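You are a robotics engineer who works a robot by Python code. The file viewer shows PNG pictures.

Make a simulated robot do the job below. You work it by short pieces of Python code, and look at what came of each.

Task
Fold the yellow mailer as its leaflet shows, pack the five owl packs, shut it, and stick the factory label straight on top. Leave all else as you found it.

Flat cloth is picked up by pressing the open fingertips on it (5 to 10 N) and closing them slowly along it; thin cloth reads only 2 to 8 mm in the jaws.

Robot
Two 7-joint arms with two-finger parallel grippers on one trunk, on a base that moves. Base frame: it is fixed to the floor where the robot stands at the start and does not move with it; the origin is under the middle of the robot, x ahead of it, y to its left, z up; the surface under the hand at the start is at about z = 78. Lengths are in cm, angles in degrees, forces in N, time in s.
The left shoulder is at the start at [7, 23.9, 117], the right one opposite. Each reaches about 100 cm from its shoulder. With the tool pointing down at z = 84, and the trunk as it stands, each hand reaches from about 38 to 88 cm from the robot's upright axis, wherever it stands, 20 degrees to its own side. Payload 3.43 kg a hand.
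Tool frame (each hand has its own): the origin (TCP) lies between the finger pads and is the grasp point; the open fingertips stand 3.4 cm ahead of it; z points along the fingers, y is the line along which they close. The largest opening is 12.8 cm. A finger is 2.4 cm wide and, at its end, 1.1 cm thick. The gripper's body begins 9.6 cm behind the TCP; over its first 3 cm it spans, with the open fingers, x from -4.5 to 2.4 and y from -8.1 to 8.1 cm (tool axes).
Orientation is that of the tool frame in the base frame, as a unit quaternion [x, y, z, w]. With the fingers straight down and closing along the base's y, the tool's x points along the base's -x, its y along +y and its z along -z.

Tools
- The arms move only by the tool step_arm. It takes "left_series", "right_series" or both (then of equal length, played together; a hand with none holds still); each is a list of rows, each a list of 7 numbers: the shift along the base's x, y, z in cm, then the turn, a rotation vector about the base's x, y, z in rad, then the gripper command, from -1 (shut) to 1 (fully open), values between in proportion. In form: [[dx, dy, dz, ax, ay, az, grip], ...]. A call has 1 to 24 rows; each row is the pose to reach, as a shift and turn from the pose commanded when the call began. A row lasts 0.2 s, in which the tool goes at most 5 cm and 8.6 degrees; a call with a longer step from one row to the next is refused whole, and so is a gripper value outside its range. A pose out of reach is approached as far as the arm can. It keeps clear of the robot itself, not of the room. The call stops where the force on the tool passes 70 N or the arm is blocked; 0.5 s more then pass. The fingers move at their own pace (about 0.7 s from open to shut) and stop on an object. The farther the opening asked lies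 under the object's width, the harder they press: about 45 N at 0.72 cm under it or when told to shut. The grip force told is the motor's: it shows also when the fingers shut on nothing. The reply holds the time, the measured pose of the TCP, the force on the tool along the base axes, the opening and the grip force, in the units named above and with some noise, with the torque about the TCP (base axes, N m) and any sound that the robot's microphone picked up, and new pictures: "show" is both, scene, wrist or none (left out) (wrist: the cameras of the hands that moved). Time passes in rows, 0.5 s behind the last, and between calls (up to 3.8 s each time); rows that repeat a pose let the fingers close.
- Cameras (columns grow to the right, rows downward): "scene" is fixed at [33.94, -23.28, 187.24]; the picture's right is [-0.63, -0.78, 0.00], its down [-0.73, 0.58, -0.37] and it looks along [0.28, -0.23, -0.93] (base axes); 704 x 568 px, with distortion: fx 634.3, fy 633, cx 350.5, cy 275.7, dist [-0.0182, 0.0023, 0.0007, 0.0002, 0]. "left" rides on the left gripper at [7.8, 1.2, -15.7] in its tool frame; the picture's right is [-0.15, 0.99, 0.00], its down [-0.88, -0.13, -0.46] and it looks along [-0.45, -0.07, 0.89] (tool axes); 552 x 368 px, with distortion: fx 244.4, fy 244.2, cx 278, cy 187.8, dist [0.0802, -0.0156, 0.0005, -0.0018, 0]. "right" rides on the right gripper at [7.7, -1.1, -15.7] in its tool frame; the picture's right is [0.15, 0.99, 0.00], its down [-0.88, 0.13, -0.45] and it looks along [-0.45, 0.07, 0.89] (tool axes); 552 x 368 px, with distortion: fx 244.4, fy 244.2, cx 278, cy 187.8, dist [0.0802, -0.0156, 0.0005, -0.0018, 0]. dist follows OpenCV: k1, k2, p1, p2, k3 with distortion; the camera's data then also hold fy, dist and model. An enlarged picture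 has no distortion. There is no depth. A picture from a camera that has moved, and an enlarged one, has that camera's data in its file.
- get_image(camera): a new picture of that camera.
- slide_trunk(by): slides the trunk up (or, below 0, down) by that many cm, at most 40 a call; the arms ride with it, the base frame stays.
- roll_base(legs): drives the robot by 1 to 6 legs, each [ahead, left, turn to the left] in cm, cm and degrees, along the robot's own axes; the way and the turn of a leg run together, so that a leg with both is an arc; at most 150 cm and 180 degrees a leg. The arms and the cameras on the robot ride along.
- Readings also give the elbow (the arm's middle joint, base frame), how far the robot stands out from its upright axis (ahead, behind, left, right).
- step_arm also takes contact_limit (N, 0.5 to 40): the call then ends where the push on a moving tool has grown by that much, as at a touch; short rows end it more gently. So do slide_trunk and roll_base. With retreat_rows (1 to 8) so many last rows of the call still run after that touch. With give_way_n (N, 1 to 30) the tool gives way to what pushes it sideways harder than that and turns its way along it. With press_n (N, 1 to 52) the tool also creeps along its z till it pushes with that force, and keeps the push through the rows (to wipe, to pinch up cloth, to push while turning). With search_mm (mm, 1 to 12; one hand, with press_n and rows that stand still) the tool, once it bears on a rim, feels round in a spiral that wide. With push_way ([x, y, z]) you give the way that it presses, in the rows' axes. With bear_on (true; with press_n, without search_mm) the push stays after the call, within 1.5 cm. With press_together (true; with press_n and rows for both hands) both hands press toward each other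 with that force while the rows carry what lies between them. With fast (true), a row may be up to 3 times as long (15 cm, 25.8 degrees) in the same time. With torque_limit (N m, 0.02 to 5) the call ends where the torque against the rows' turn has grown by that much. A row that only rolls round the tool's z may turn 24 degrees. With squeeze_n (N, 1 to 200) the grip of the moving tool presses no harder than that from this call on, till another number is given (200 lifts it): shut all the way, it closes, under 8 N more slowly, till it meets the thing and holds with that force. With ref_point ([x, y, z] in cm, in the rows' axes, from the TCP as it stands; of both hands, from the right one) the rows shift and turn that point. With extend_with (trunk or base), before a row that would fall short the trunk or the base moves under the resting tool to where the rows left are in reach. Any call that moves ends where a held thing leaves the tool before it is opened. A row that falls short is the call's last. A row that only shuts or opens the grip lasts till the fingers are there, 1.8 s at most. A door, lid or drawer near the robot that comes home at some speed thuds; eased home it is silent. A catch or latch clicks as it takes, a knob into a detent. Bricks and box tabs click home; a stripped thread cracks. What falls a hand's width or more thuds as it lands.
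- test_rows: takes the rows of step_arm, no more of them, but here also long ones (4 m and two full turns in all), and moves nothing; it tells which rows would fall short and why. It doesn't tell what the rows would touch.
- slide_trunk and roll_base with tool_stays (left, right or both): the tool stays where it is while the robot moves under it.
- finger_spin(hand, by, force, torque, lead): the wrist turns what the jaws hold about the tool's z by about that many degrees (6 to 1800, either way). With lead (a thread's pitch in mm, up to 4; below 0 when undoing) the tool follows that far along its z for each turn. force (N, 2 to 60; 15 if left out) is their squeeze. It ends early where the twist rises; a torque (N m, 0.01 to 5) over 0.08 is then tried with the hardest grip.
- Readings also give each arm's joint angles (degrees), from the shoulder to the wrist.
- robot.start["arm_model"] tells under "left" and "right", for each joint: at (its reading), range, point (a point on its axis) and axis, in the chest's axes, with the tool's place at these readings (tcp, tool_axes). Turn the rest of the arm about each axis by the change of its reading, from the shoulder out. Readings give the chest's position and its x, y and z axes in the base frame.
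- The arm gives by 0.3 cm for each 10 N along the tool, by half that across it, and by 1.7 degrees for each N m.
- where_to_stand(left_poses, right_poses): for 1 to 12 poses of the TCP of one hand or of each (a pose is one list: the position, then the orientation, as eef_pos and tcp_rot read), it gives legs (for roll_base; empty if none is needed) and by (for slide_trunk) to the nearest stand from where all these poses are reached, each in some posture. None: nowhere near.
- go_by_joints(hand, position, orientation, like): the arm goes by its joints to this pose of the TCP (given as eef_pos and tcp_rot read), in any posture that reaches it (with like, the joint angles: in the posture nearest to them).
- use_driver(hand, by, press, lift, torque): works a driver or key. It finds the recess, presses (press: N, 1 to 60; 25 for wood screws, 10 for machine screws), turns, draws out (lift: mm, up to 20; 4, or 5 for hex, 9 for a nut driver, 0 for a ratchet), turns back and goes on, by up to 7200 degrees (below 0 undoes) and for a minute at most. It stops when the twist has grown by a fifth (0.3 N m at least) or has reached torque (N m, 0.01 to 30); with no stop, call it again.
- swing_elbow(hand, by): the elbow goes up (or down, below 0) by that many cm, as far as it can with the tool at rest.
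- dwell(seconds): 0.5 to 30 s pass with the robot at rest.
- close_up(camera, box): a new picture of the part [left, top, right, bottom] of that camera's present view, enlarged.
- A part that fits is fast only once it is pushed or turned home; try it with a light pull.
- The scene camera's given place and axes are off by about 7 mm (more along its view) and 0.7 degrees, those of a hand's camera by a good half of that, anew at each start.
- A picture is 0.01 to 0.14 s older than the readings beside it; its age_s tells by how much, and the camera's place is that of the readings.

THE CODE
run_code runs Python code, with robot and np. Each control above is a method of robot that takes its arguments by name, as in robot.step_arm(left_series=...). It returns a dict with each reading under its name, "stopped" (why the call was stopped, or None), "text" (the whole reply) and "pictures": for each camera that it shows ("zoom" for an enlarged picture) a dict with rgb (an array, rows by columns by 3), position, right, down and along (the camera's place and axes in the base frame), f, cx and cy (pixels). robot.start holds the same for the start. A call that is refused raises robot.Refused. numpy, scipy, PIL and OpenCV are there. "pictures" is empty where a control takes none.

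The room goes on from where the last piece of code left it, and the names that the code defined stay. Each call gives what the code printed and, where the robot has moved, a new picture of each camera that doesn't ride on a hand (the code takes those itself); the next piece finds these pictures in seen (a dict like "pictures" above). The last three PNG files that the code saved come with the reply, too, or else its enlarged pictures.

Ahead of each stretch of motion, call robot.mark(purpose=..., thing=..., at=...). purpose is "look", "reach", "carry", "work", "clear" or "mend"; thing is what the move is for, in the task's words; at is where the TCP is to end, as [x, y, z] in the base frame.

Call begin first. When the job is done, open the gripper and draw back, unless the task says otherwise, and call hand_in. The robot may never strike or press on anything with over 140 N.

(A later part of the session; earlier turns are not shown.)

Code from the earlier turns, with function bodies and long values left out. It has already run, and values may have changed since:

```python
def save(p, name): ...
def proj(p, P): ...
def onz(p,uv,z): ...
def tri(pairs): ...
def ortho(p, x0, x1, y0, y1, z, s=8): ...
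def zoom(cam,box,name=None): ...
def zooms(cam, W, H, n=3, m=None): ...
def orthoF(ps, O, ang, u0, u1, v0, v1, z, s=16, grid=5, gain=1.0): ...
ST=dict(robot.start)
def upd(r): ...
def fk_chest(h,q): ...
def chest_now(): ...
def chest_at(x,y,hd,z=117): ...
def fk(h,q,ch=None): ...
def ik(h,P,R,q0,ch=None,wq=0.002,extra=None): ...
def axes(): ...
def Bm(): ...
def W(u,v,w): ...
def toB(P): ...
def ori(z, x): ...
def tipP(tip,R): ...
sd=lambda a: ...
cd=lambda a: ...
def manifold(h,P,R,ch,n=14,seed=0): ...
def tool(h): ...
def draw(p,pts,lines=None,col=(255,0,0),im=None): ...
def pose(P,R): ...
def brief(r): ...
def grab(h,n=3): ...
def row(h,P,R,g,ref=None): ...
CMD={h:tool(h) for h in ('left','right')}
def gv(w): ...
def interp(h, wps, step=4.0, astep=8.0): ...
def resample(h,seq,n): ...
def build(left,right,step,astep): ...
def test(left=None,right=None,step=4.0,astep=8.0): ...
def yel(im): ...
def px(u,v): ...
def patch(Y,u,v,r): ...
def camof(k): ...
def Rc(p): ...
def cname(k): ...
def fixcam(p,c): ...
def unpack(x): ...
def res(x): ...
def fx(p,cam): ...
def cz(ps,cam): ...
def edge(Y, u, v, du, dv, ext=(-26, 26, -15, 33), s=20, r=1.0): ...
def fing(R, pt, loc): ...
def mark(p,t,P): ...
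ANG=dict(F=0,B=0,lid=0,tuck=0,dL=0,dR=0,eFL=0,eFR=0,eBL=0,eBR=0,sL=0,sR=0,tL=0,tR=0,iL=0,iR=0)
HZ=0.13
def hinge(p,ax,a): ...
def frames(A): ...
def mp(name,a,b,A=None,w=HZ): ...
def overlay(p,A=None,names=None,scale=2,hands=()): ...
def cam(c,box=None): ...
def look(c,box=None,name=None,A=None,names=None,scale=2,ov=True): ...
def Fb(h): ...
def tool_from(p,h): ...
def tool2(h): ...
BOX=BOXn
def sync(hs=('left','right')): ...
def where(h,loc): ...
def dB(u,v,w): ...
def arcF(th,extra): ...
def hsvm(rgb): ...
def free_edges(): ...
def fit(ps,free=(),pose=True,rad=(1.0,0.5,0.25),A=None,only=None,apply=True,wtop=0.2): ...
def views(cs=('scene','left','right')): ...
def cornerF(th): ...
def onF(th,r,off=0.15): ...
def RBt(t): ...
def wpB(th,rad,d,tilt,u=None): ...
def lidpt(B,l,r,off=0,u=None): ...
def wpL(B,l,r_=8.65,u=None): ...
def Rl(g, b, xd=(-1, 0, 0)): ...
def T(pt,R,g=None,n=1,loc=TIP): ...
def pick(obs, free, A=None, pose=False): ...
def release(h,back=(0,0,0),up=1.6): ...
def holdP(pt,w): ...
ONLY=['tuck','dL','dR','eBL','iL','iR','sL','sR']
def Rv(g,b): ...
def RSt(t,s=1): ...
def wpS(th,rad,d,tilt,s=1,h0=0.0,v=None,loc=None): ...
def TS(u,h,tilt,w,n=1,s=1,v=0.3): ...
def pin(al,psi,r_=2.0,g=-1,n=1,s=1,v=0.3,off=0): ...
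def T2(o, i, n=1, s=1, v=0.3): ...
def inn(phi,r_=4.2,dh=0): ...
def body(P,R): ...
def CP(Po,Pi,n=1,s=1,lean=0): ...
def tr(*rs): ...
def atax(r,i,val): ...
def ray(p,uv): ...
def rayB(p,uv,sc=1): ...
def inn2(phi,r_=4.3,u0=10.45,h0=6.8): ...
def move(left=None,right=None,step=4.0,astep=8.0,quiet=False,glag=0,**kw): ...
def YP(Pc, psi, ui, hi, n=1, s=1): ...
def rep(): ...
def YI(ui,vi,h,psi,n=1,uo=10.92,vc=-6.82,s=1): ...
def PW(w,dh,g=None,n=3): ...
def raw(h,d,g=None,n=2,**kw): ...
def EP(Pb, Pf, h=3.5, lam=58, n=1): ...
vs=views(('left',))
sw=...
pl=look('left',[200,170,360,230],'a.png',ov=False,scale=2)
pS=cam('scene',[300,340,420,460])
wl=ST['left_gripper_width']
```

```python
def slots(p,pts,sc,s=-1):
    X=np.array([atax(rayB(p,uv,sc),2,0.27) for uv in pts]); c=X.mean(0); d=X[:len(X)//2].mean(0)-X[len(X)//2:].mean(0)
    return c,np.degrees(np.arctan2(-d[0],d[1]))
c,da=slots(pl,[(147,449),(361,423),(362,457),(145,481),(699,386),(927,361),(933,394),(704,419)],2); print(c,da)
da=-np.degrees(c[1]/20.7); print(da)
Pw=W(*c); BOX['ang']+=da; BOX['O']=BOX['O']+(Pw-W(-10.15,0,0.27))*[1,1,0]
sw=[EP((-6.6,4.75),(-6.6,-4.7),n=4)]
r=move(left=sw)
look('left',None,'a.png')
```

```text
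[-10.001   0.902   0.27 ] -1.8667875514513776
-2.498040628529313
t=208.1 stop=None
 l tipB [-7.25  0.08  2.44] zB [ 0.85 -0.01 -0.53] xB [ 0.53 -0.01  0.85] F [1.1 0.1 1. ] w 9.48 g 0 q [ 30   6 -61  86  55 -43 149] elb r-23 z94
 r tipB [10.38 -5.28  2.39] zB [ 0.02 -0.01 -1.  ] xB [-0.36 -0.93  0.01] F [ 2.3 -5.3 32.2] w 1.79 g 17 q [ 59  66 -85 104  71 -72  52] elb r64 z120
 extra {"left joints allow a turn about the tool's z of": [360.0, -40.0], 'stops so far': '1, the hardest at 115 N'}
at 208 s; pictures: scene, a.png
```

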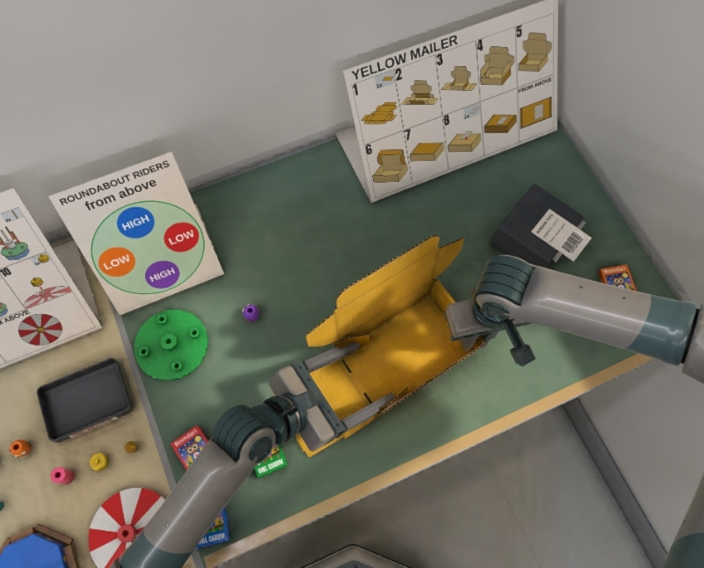

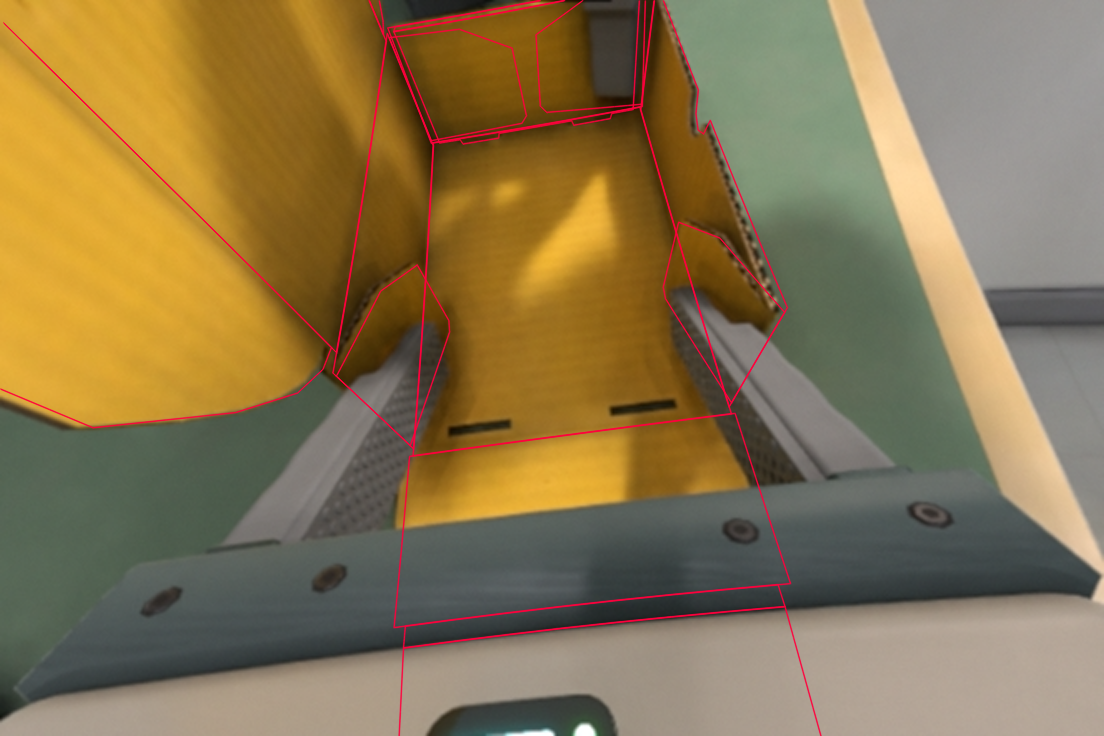

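```python
BOX['O']=W(0,0.12,0)
out=[EP((-8.5,4.3),(-8.5,-4.3),n=2),EP((-12.5,3.8),(-12.5,-3.8),n=2),EP((-15.5,3.6),(-15.5,-3.6),4.2,54,n=1)]
mark('clear','left ears of the yellow mailer',out[-1][0])
r=move(left=out,quiet=True)
Rm=ori([sd(22),0,-cd(22)],[cd(22)*cd(45),-sd(45),sd(22)*cd(45)])
L2=[T((-20,0,6.5),Rm,gv(7)),TS(24.7,2.8,4,7,s=-1,v=0)]
P,R=CMD['right']; Pm,_=tool2('right')
R2=[(Pm,R,gv(1.4),2),(Pm+[0,0,0.1],R,gv(3.4),2),YP((11.7,-4.2,2.6),14,8.75,2.6,2),TS(11.7,2.6,0,2.6,3,v=0)]
print([round(6.4*(w[2]+1),1) for w in R2]); test(left=L2,right=R2)
look('left',None,'a.png',ov=False)
```

```text
[1.4, 3.4, 3.3, 2.6]
test(14 rows): every row is in reach
at 211 s; pictures: scene, a.png
```

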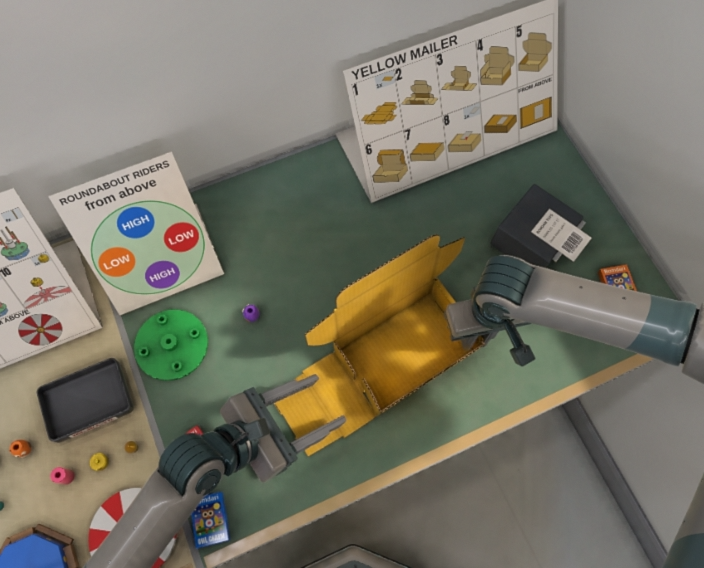

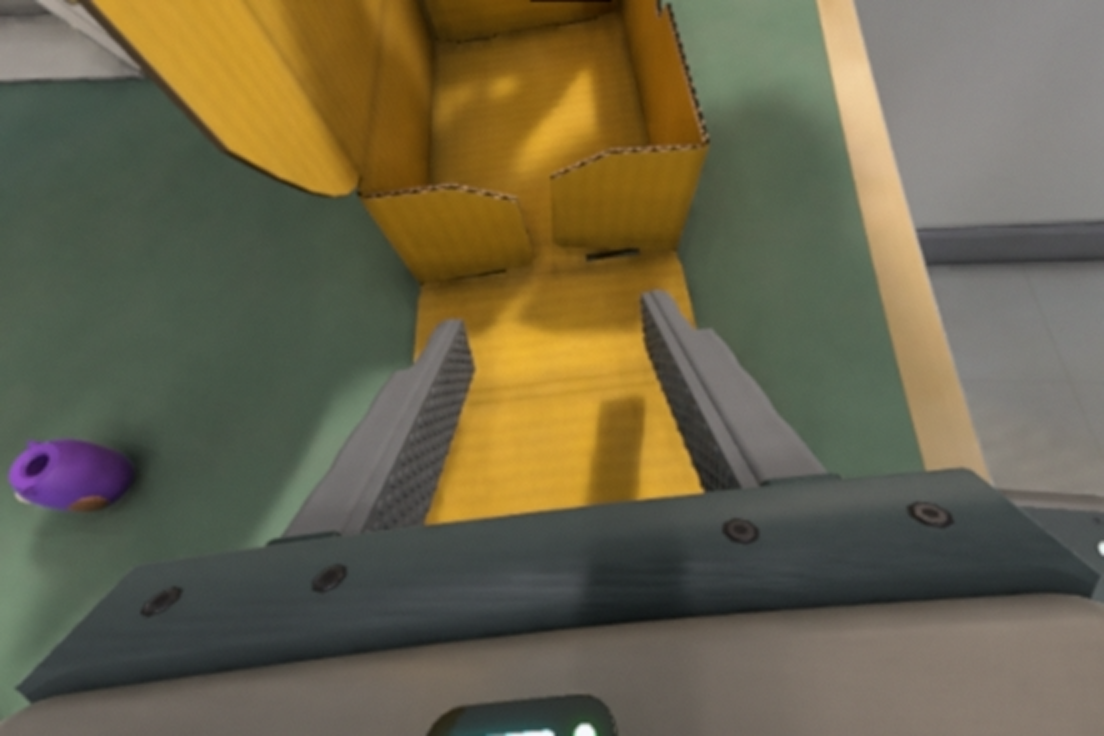

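```python
L2=[T((-20,-0.5,6.5),Rm,gv(7)),TS(24.6,3.0,4,7,s=-1,v=-0.9)]
mark('reach','left side wall of the yellow mailer',L2[-1][0])
r=move(left=L2,right=R2)
ANG.update(eFL=84,eBL=82)
pr=look('right',None,'b.png'); pl=look('left',None,'a.png'); ps=look('scene',[250,230,510,490],'c.png',scale=1.5)
```

```text
t=214.7 stop=None
 l tipB [-21.06  -0.89   3.19] zB [ 0.07 -0.   -1.  ] xB [-0. -1.  0.] F [0.6 0.3 0.6] w 7.02 g 0 q [ 62   4 -90  92  62 -86  99] elb r-20 z110
 r tipB [10.12 -0.17  2.79] zB [-0. -0. -1.] xB [-0.01 -1.    0.  ] F [-0.9  0.2  0.6] w 2.56 g 0 q [ 62  60 -86  97  74 -72  29] elb r63 z119
 extra {"left joints allow a turn about the tool's z of": [280.0, -100.0], "right joints allow a turn about the tool's z of": [140.0, -200.0], 'stops so far': '1, the hardest at 115 N'}
at 215 s; pictures: scene, b.png, a.png, c.png
```

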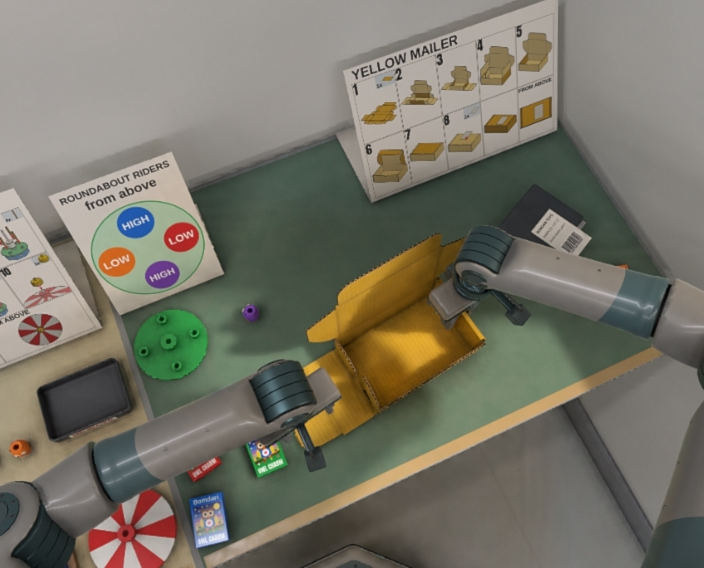

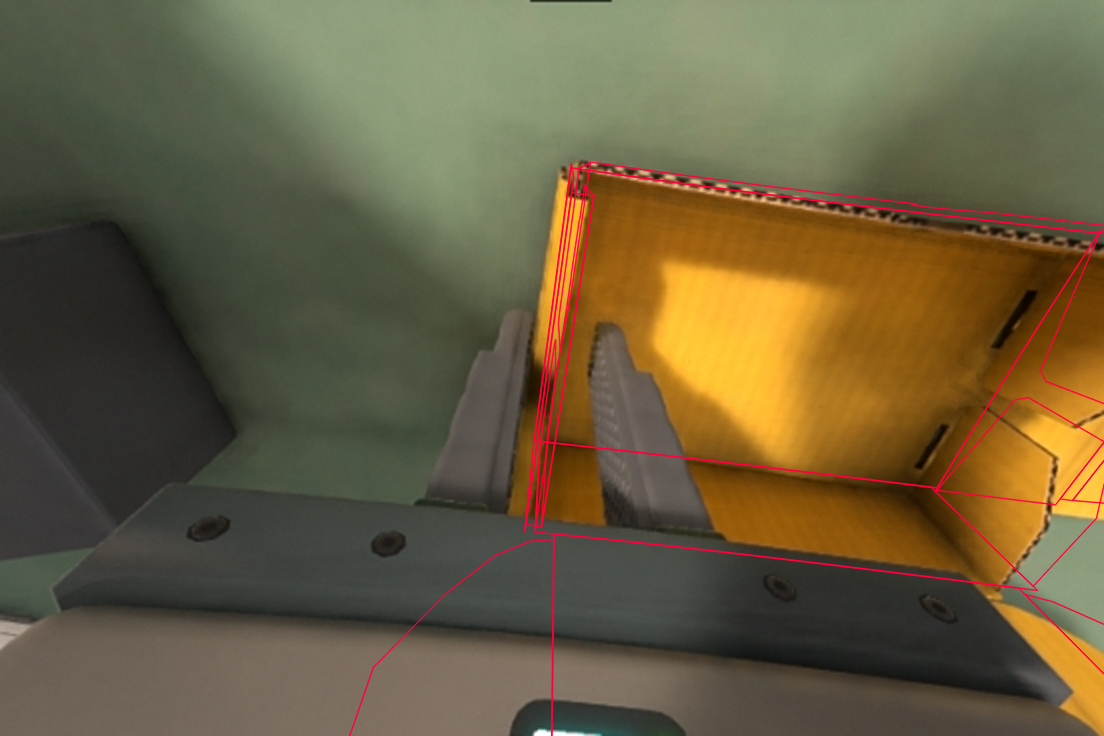

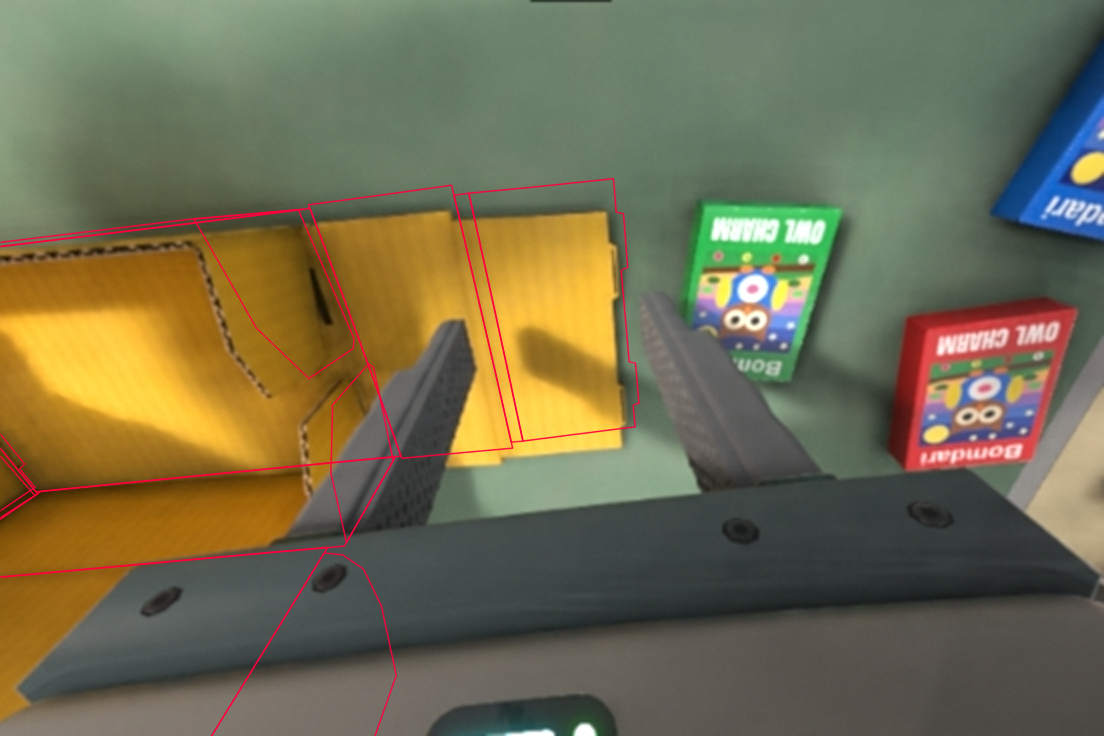

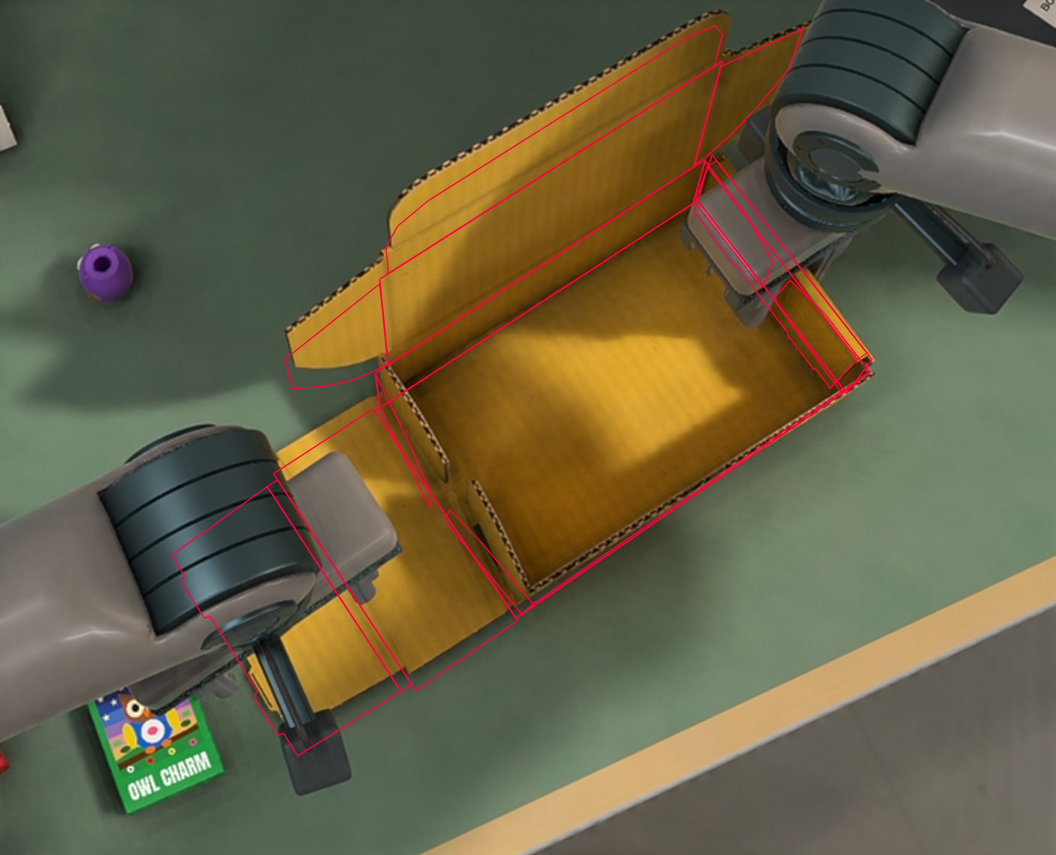

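```python
x=pick([(pl,'iL',-23.95,-6.12,(606,211)),(pl,'iL',-23.95,6.12,(622,447)),(pl,'sL',-17.2,-6.8,(449,211)),(pl,'sL',-17.2,6.8,(500,463)),(pl,'F',-10.53,-12.97,(195,245)),(pl,'eFL',-16.77,-11.15,(270,397)),(pl,'eFL',-14.25,-12.5,(232,350)),(pl,'eBL',-14.25,12.5,(303,427)),(pr,'F',10.53,-12.97,(575,163)),(pr,'eBL',-14.25,12.5,(1055,458))],('F','eFL','eBL'),pose=True)
def app(x,free=()):
    BOX['O']=W(x[0],x[1],0); BOX['ang']+=x[2]; ANG.update(zip(free,x[3:]))
app(x,('F','eFL','eBL'))
pr=look('right',[230,60,400,280],'b.png',scale=1.5); pl=look('left',[60,80,360,280],'a.png',scale=2)
w=ST['right_gripper_width']; print(where('right',(0,-w/2,3.4)),where('right',(0,w/2,3.4)),where('left',(0,3.5,3.4)))
```

```text
pick [ 0.64 -0.98 -4.1 ] {'F': np.float64(96.9), 'eFL': np.float64(102.4), 'eBL': np.float64(92.0)} res 2.04
[10.829  1.573  2.578] [8.273 1.419 2.584] [-25.034  -1.731   2.915]
at 215 s; pictures: b.png, a.png
```

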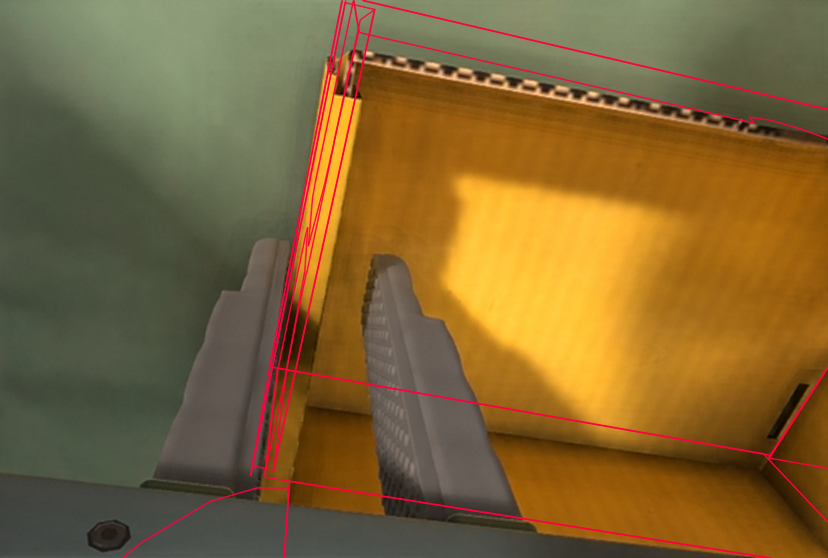

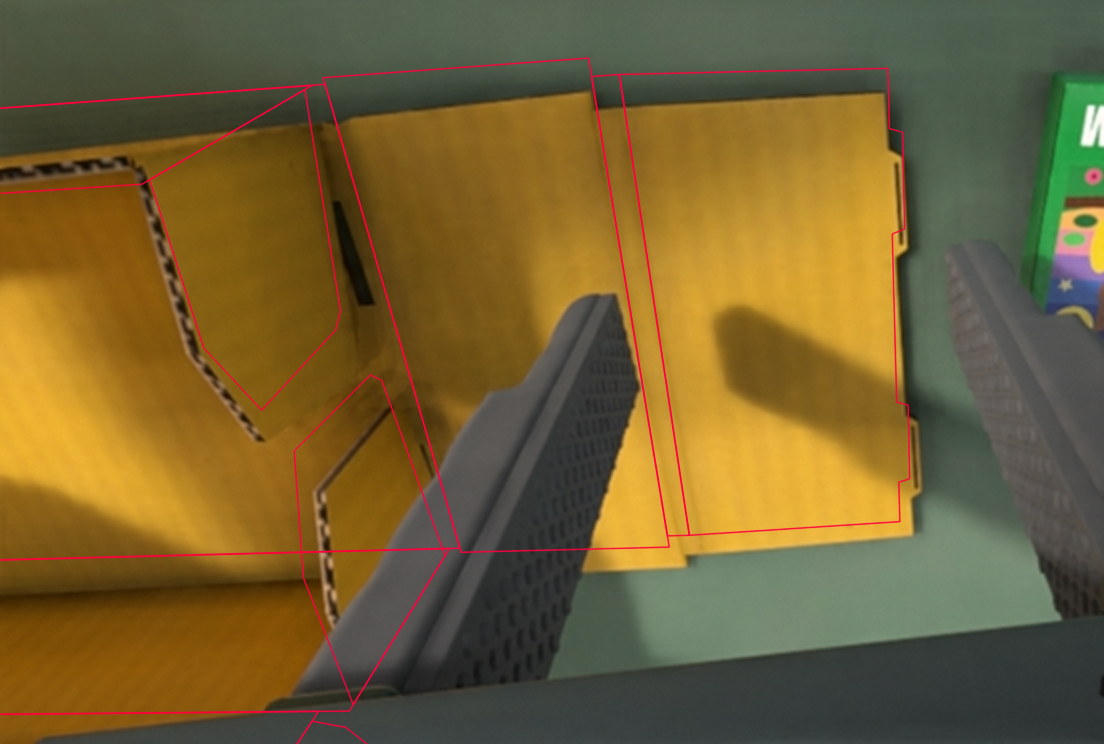

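```python
ANG.update(F=84.5,eFL=95,eBL=92)
obs=[(pl,'iL',-23.95,-6.12,(884,93)),(pl,'iL',-23.95,6.12,(913,535)),(pl,'sL',-17.2,-6.8,(591,92)),(pl,'sL',-17.2,6.8,(687,568)),(pl,'F',-10.53,-12.97,(136,163)),(pl,'eFL',-16.77,-11.15,(262,438)),(pl,'eFL',-14.25,-12.5,(192,355)),(pl,'eBL',-14.25,12.5,(319,494)),(pr,'F',10.53,-12.97,(353*2/1.5,55*2/1.5))]
x=pick(obs,('F','eFL','eBL'),pose=True); app(x,('F','eFL','eBL'))
pr=look('right',[230,60,400,280],'b.png',scale=1.5); pl=look('left',[60,80,360,280],'a.png',scale=2)
w=ST['right_gripper_width']; print(where('right',(0,-w/2,3.4)),where('right',(0,w/2,3.4)),where('left',(0,3.5,3.4)))
```

```text
pick [-0.12  0.47  0.67] {'F': np.float64(93.0), 'eFL': np.float64(101.8), 'eBL': np.float64(89.2)} res 2.15
[10.966  0.976  2.578] [8.409 0.853 2.584] [-24.933  -1.906   2.915]
at 215 s; pictures: b.png, a.png
```

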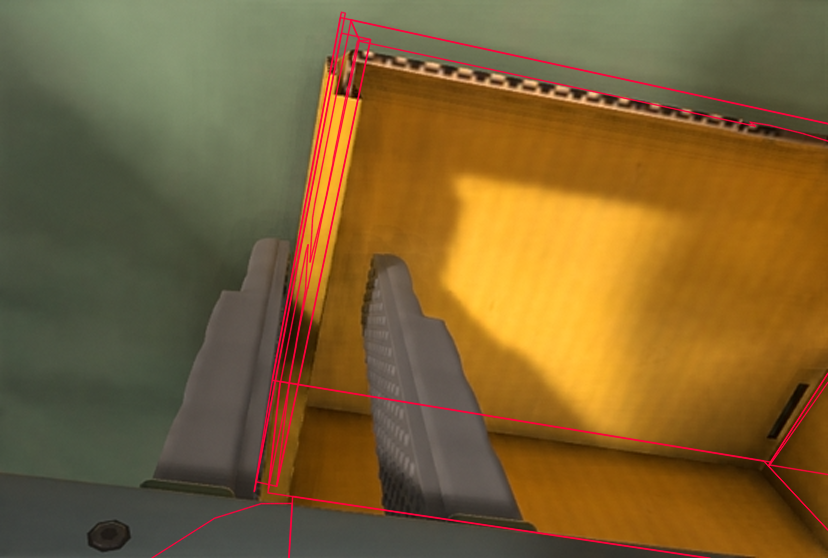

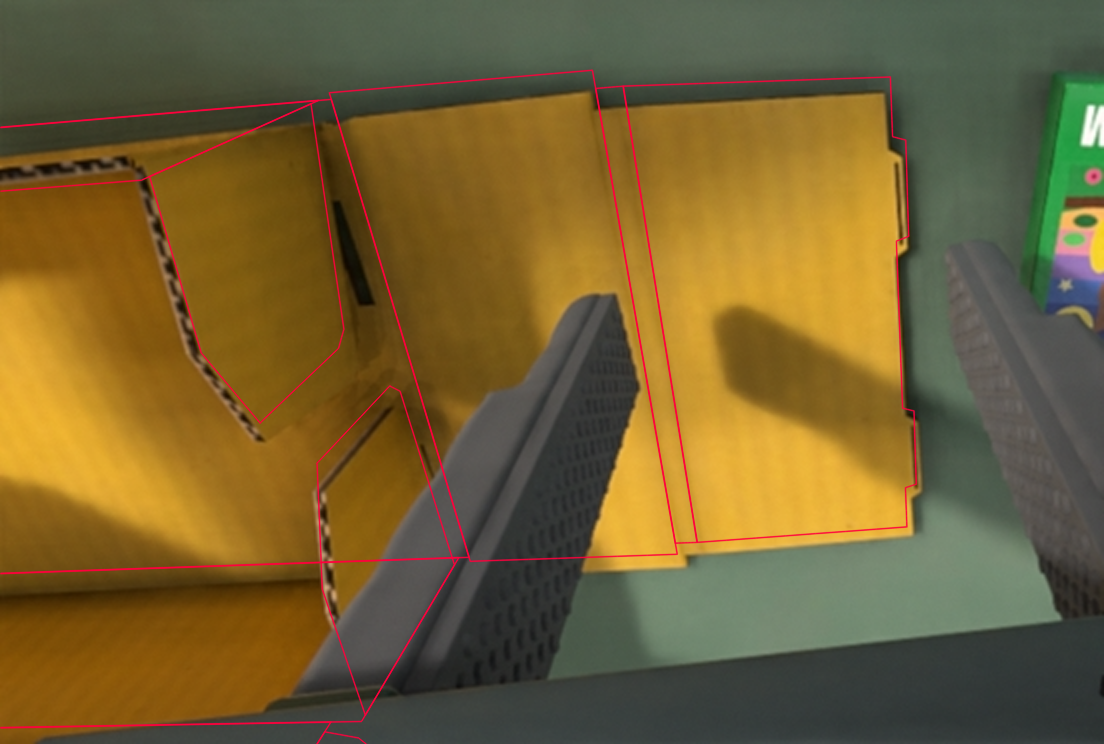

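```python
for p,n,a_,b_,uv in obs:
    X=mp(n,a_,b_); print(n,X.round(2),atax(rayB(p,uv,2),2,X[2]))
print(HZ, {k:v for k,v in pl.items() if k!='rgb'})
```

```text
iL [-23.95  -6.12   0.13] [-23.8   -5.77   0.13]
iL [-23.95   6.12   0.13] [-24.13   6.43   0.13]
sL [-17.2   -6.8    0.13] [-17.09  -6.32   0.13]
sL [-17.2    6.8    0.13] [-17.43   7.33   0.13]
F [-10.53  -6.32   6.44] [-10.56  -6.61   6.44]
eFL [-9.26 -0.31  4.3 ] [-9.17  0.09  4.3 ]
eFL [-9.77 -2.7   5.78] [-9.56 -2.66  5.78]
eBL [-10.58   3.08   6.08] [-11.36   0.57   6.08]
F [10.53 -6.32  6.44] [10.61 -6.01  6.44]
0.13 {'position': array([ 43.757, -26.06 , 100.088]), 'right': array([ 0.234,  0.97 , -0.062]), 'down': array([ 0.871, -0.18 ,  0.458]), 'along': array([ 0.433, -0.161, -0.887]), 'f': 463.2, 'cx': 394.7, 'cy': 200.4, 'age_s': 0.035}
at 215 s; pictures: none, as the robot has not moved
```

```python
obs[7]=(pl,'eBL',-16.77,11.15,(319,494))
x=pick(obs,('F','eFL','eBL'),pose=True); app(x,('F','eFL','eBL'))
pr=look('right',[230,60,400,280],'b.png',scale=1.5); pl=look('left',[60,80,360,280],'a.png',scale=2)
w=ST['right_gripper_width']; print(where('right',(0,-w/2,3.4)),where('right',(0,w/2,3.4)),where('left',(0,3.5,3.4)))
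```

```text
pick [-0.08  0.95  1.49] {'F': np.float64(84.4), 'eFL': np.float64(97.2), 'eBL': np.float64(91.7)} res 0.14
[11.042 -0.264  2.578] [ 8.483 -0.321  2.584] [-24.919  -2.214   2.915]
at 215 s; pictures: b.png, a.png
```

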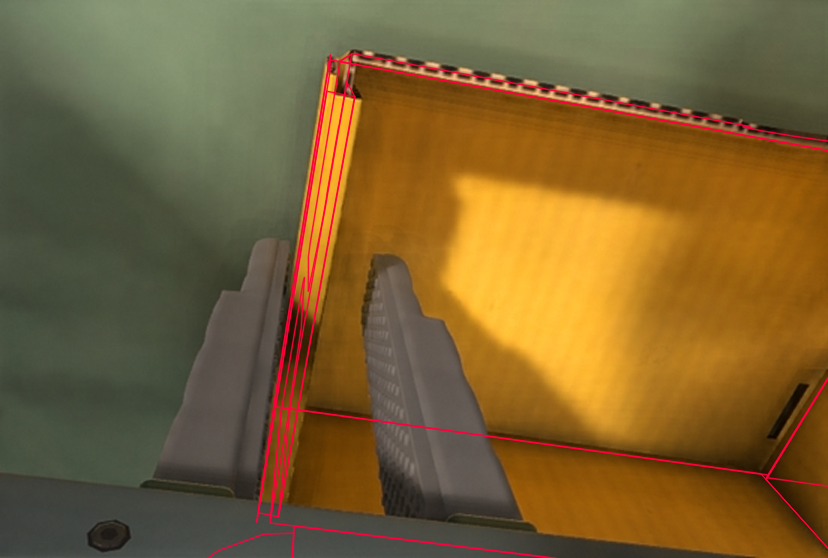

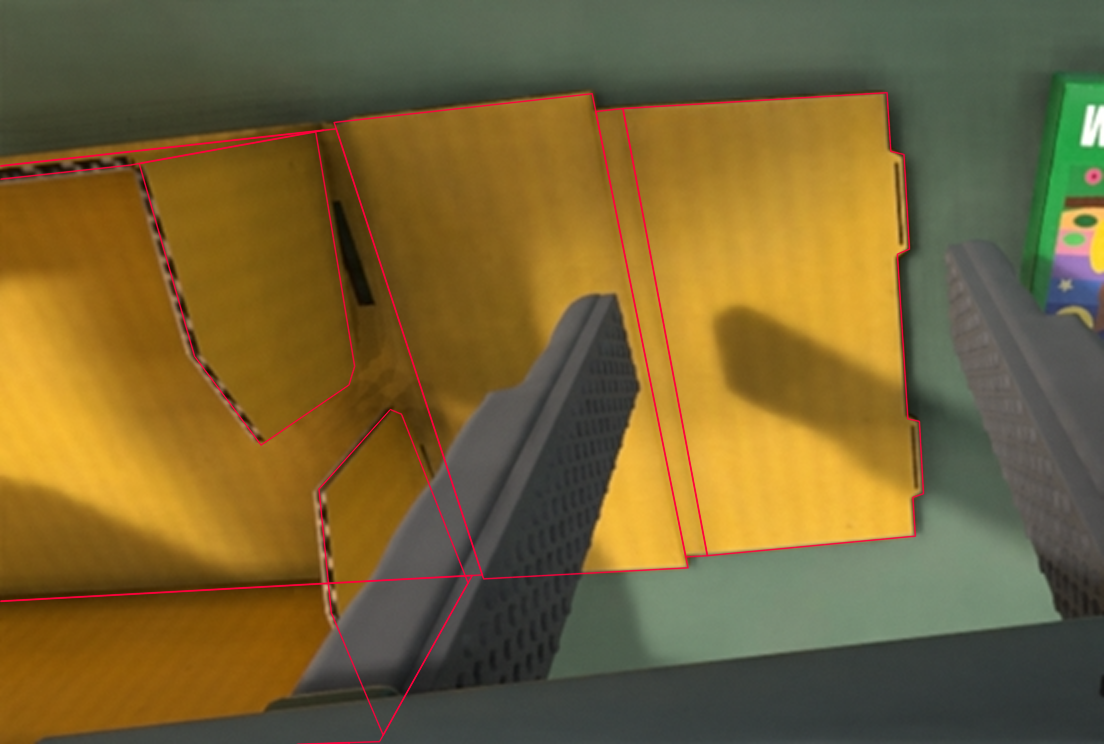

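```python
Rr=RSt(0,1)
R3=[T((10.3,-0.3,2.6),Rr,gv(1.7),2),T((10.45,-0.3,2.6),Rr,-1,3),T((10.45,-0.3,2.2),Rr,-1,1)]
L3=[TS(24.45,1.5,4,7,3,s=-1,v=-0.7),TS(24.4,0.55,4,7,3,s=-1,v=-0.7)]
r=move(left=L3,right=R3,squeeze_n=35)
r=move(left=[TS(24.4,-0.2,4,7,5,s=-1,v=-0.7)],contact_limit=3)
print(where('left',(0,3.5,3.4)),where('left',(0,-3.5,3.4)))
pl=look('left',[240,80,400,260],'a.png',scale=1.5)
```

```text
t=216.5 stop=None
 l tipB [-20.92  -0.71   0.68] zB [ 0.07 -0.   -1.  ] xB [-0.01 -1.    0.  ] F [-0.5  0.7  0.1] w 7.02 g 0 q [ 61   3 -91  87  61 -83  93] elb r-20 z109
 r tipB [10.3  -0.48  2.73] zB [-0.    0.01 -1.  ] xB [-0.01 -1.   -0.01] F [-1.4 -1.7 10.2] w 0.85 g 33 q [ 62  61 -85  96  74 -71  29] elb r63 z119
 extra {"left joints allow a turn about the tool's z of": [270.0, -110.0], "right joints allow a turn about the tool's z of": [140.0, -200.0], 'stops so far': '1, the hardest at 115 N'}
t=217.9 stop=stopped in row 5 (left hand): the force on the tool changed by as much as was asked; the commanded pose now lies on the row's line, as far along as the tool got
 l tipB [-20.96  -0.57   0.31] zB [ 0.06 -0.   -1.  ] xB [-0.01 -1.    0.  ] F [-0.6 -0.2 -0.6] w 7.02 g 0 q [ 61   3 -91  86  61 -83  93] elb r-19 z109
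 r tipB [10.32 -0.45  2.73] zB [-0.    0.01 -1.  ] xB [-0.01 -1.   -0.01] F [-0.1  0.1  0.4] w 0.85 g 33 q [ 62  61 -85  97  74 -72  30] elb r63 z119
 extra {"left joints allow a turn about the tool's z of": [270.0, -110.0], 'stops so far': '1, the hardest at 115 N', 'stopped in row 5 (left hand)': "the force on the tool changed by as much as was asked; the commanded pose now lies on the row's line, as far along as the tool got"}
[-24.252  -0.587  -0.061] [-17.266  -0.626   0.39 ]
at 218 s; pictures: scene, a.png
```

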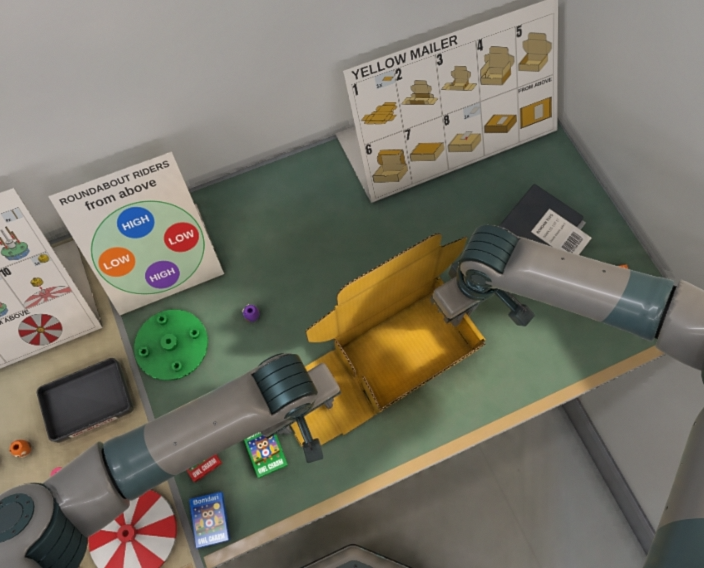

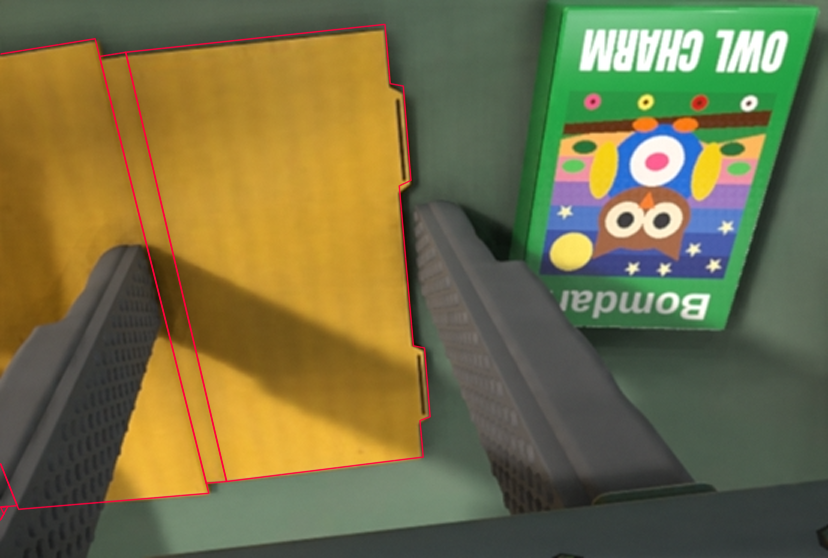

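```python
sync(); P,R=CMD['left']
mark('work','left side wall of the yellow mailer',P+dB(0.6,0,0))
r=move(left=[(P+dB(0.55,0,0.04),R,gv(7),4)])
print(where('left',(0,3.5,3.4)),where('right',(0,0,3.4)))
pl=look('left',[240,80,400,260],'a.png',scale=1.5)
```

```text
t=219.1 stop=None
 l tipB [-20.51  -0.61   0.25] zB [ 0.06  0.   -1.  ] xB [-0. -1. -0.] F [-2.  -0.1  0. ] w 7.04 g 1 q [ 61   2 -91  86  61 -83  93] elb r-19 z109
 r tipB [10.39 -0.28  2.72] zB [-0.    0.01 -1.  ] xB [-0.01 -1.   -0.01] F [2.4 0.6 0.3] w 0.85 g 33 q [ 62  61 -85  97  73 -72  30] elb r63 z119
 extra {"left joints allow a turn about the tool's z of": [270.0, -110.0], 'stops so far': '1, the hardest at 115 N'}
[-23.854  -0.603   0.071] [10.404 -0.479  2.684]
at 219 s; pictures: scene, a.png
```

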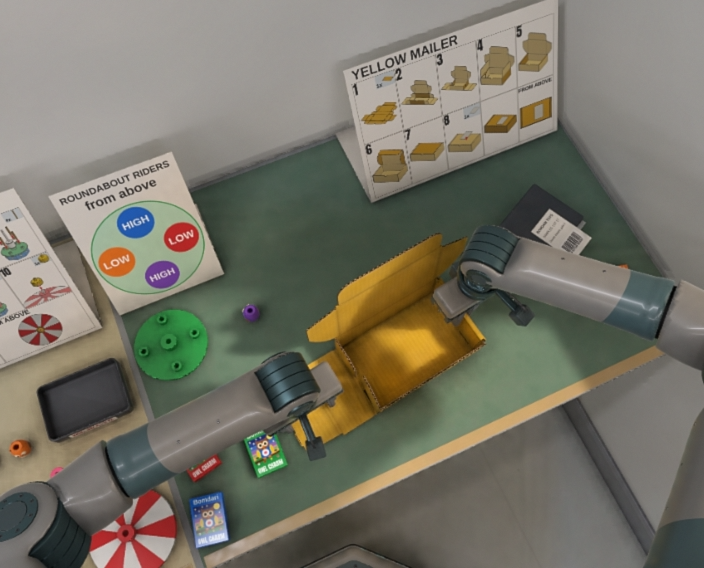

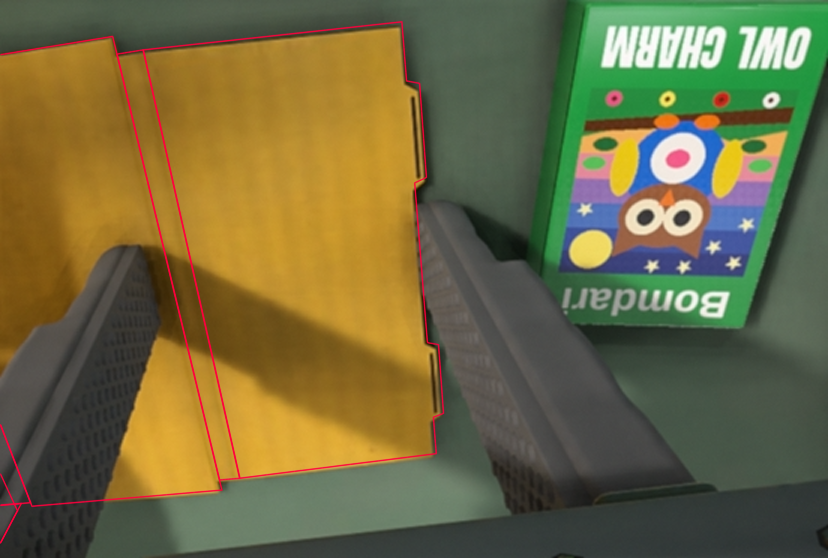

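```python
def TL(u,h,tilt,w,n=1,v=-0.6): return TS(-u,h,tilt,w,n,s=-1,v=v)
wl=[TL(-23.5,0.0,3.7,7,2),TL(-23.47,0.7,4,7,2),TL(-23.35,1.62,4,7,2),TL(-23.0,2.75,4,7,2),TL(-22.2,4.55,4,6,3),TL(-20.75,6.2,4,4.8,3)]
r=move(left=wl,glag=1.2)
print(where('left',(0,ST['left_gripper_width']/2,3.4)))
ANG.update(sL=6,tL=50)
pl=look('left',None,'a.png'); pr=look('right',[400,100,552,330],'b.png',scale=1.5)
```

```text
t=222.6 stop=None
 l tipB [-18.8   -0.55   6.51] zB [ 0.06 -0.   -1.  ] xB [-0. -1.  0.] F [-3.1  0.5  1.7] w 4.80 g 1 q [ 65   0 -87  88  64 -88  95] elb r-18 z112
 r tipB [10.44 -0.39  2.63] zB [ 0.01  0.   -1.  ] xB [-0. -1. -0.] F [ 3.4 -0.1  0.9] w 0.85 g 33 q [ 62  61 -85  97  73 -72  30] elb r63 z119
 extra {"left joints allow a turn about the tool's z of": [270.0, -100.0], 'stops so far': '1, the hardest at 115 N'}
[-20.979  -0.644   6.449]
at 223 s; pictures: scene, a.png, b.png
```

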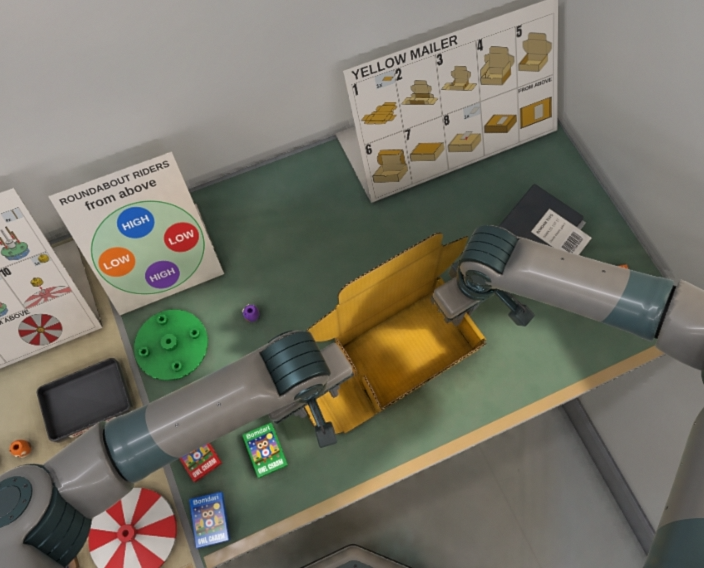

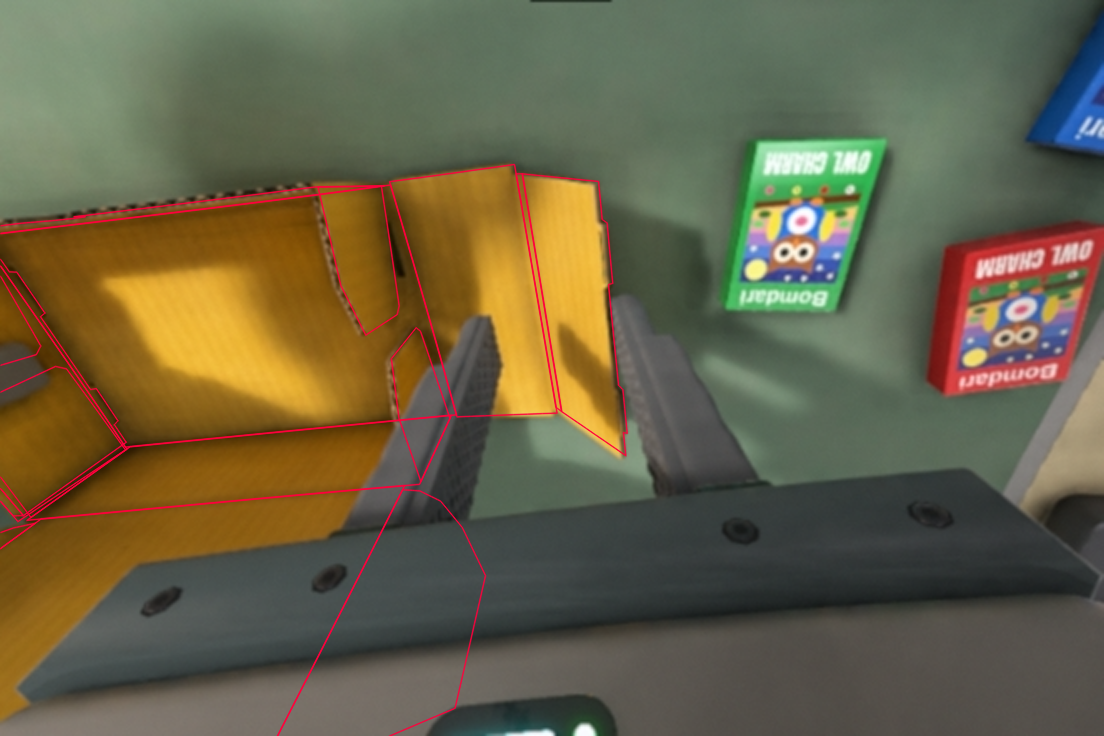

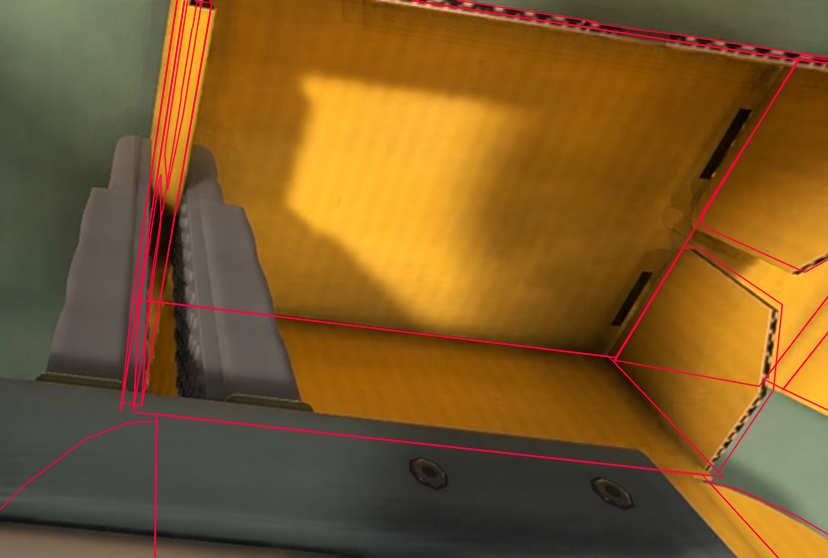

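```python
def CC(s_,ph,r_=3.5): return (-10.85-6.35*cd(s_)-r_*cd(s_+ph),0.05+6.35*sd(s_)+r_*sd(s_+ph))
wl=[TL(-19.3,6.9,4,3.8,2),TL(-18.2,5.8,4,3.8,2),TL(-17.25,3.6,4,3.8,3)]+[TL(*CC(s_,ph),t_,3.8,2) for s_,ph,t_ in[(10,86,4),(25,83,5),(40,80,7),(55,78,9),(70,77,12),(86,76,14)]]
print([np.round(CC(*a),2) for a in[(10,86),(25,83),(40,80),(55,78),(70,77),(86,76)]])
if test(left=wl):
    r=move(left=wl,glag=1.2,contact_limit=15)
    w=ST['left_gripper_width']; print(where('left',(0,w/2,3.4)),where('left',(0,-w/2,3.4)))
    ANG.update(sL=86,tL=76)
    pl=look('left',[180,60,380,260],'a.png',scale=1.5); pr=look('right',[380,60,552,330],'b.png',scale=1.5)
```

```text
[array([-16.74,   4.63]), array([-15.52,   6.06]), array([-13.96,   7.16]), array([-12.11,   7.81]), array([-10.09,   7.92]), array([-7.96,  7.47])]
test(19 rows): every row is in reach
t=229.5 stop=None
 l tipB [-6.23 -0.65  7.95] zB [ 0.24 -0.   -0.97] xB [-0. -1.  0.] F [-1.2  1.   0. ] w 3.78 g 0 q [ 64 -11 -84  74  62 -78  91] elb r-10 z113
 r tipB [10.31 -0.29  2.67] zB [ 0.    0.01 -1.  ] xB [-0.   -1.   -0.01] F [ 1.5 -0.3  1.8] w 0.85 g 33 q [ 62  61 -85  96  73 -72  30] elb r63 z120
 extra {"left joints allow a turn about the tool's z of": [260.0, -90.0], 'stops so far': '1, the hardest at 115 N'}
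[-7.857 -0.715  7.693] [-4.188 -0.72   8.602]
at 229 s; pictures: scene, a.png, b.png
```

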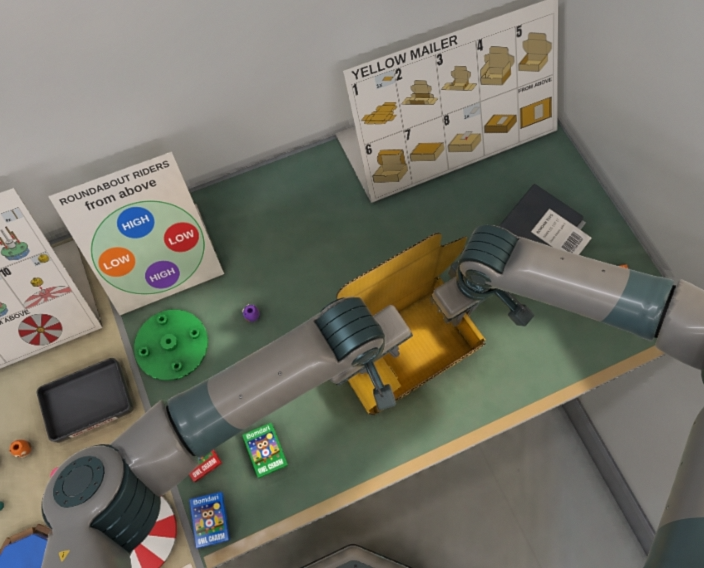

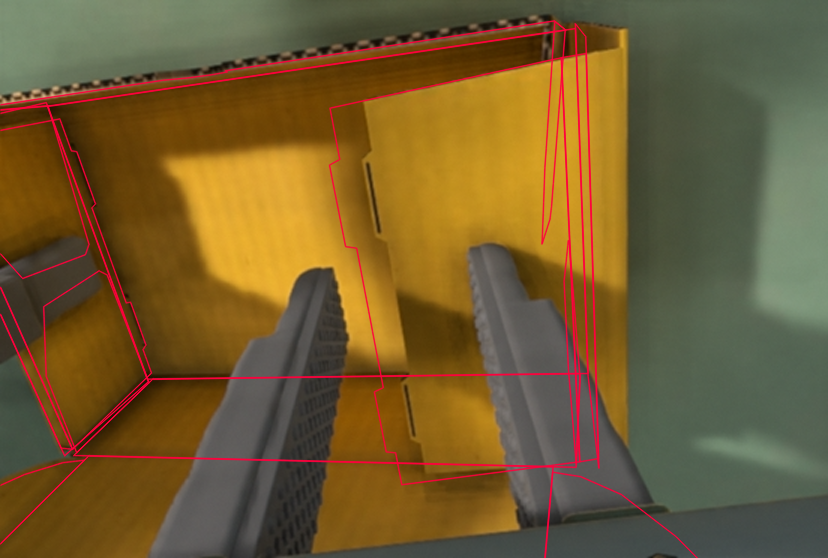

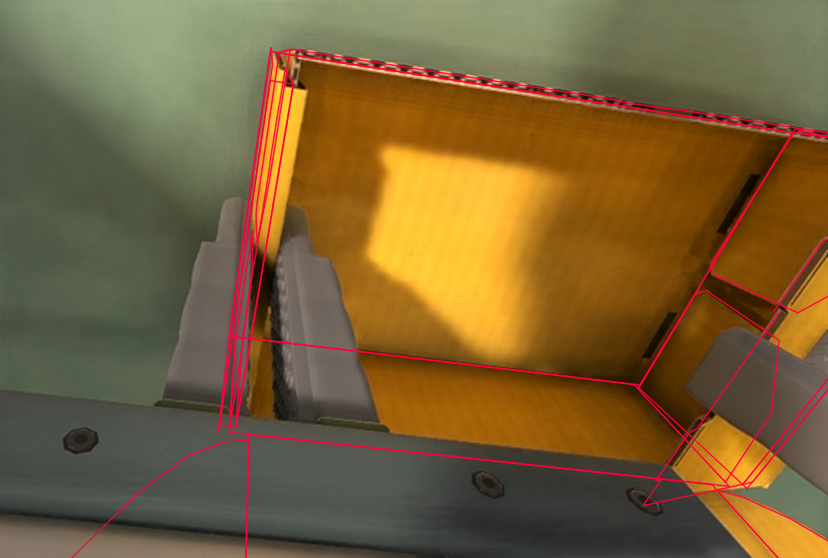

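```python
k=2/1.5
x=pick([(pl,'iL',-23.95,-6.12,(364*k,101*k)),(pl,'iL',-23.95,6.12,(427*k,500*k)),(pl,'sL',-17.2,-6.8,(622*k,29*k))],('sL','tL')); app(np.r_[0,0,0,x[3:]],('sL','tL'))
print(mp('sL',-17.2,0),mp('iL',-23.95,0))
```

```text
pick [-0. -0.  0.] {'sL': np.float64(78.4), 'tL': np.float64(76.5)} res 0.14
[-12.128   0.      6.35 ] [-6.015  0.     9.214]
at 229 s; pictures: none, as the robot has not moved
```

```python
print(tr(rayB(pl,(427,500),1.5),rayB(pr,(676,468),1.5)),tr(rayB(pl,(405,379),1.5),rayB(pr,(699,415),1.5)))
pr=look('right',[490,160,552,330],'b.png',scale=2,ov=False); ps=look('scene',[330,330,410,420],'c.png',scale=1.5)
```

```text
(array([-5.93,  5.52,  8.51]), [0.97, 0.97]) (array([-5.45,  2.29,  7.93]), [0.07, 0.07])
at 229 s; pictures: b.png, c.png
```

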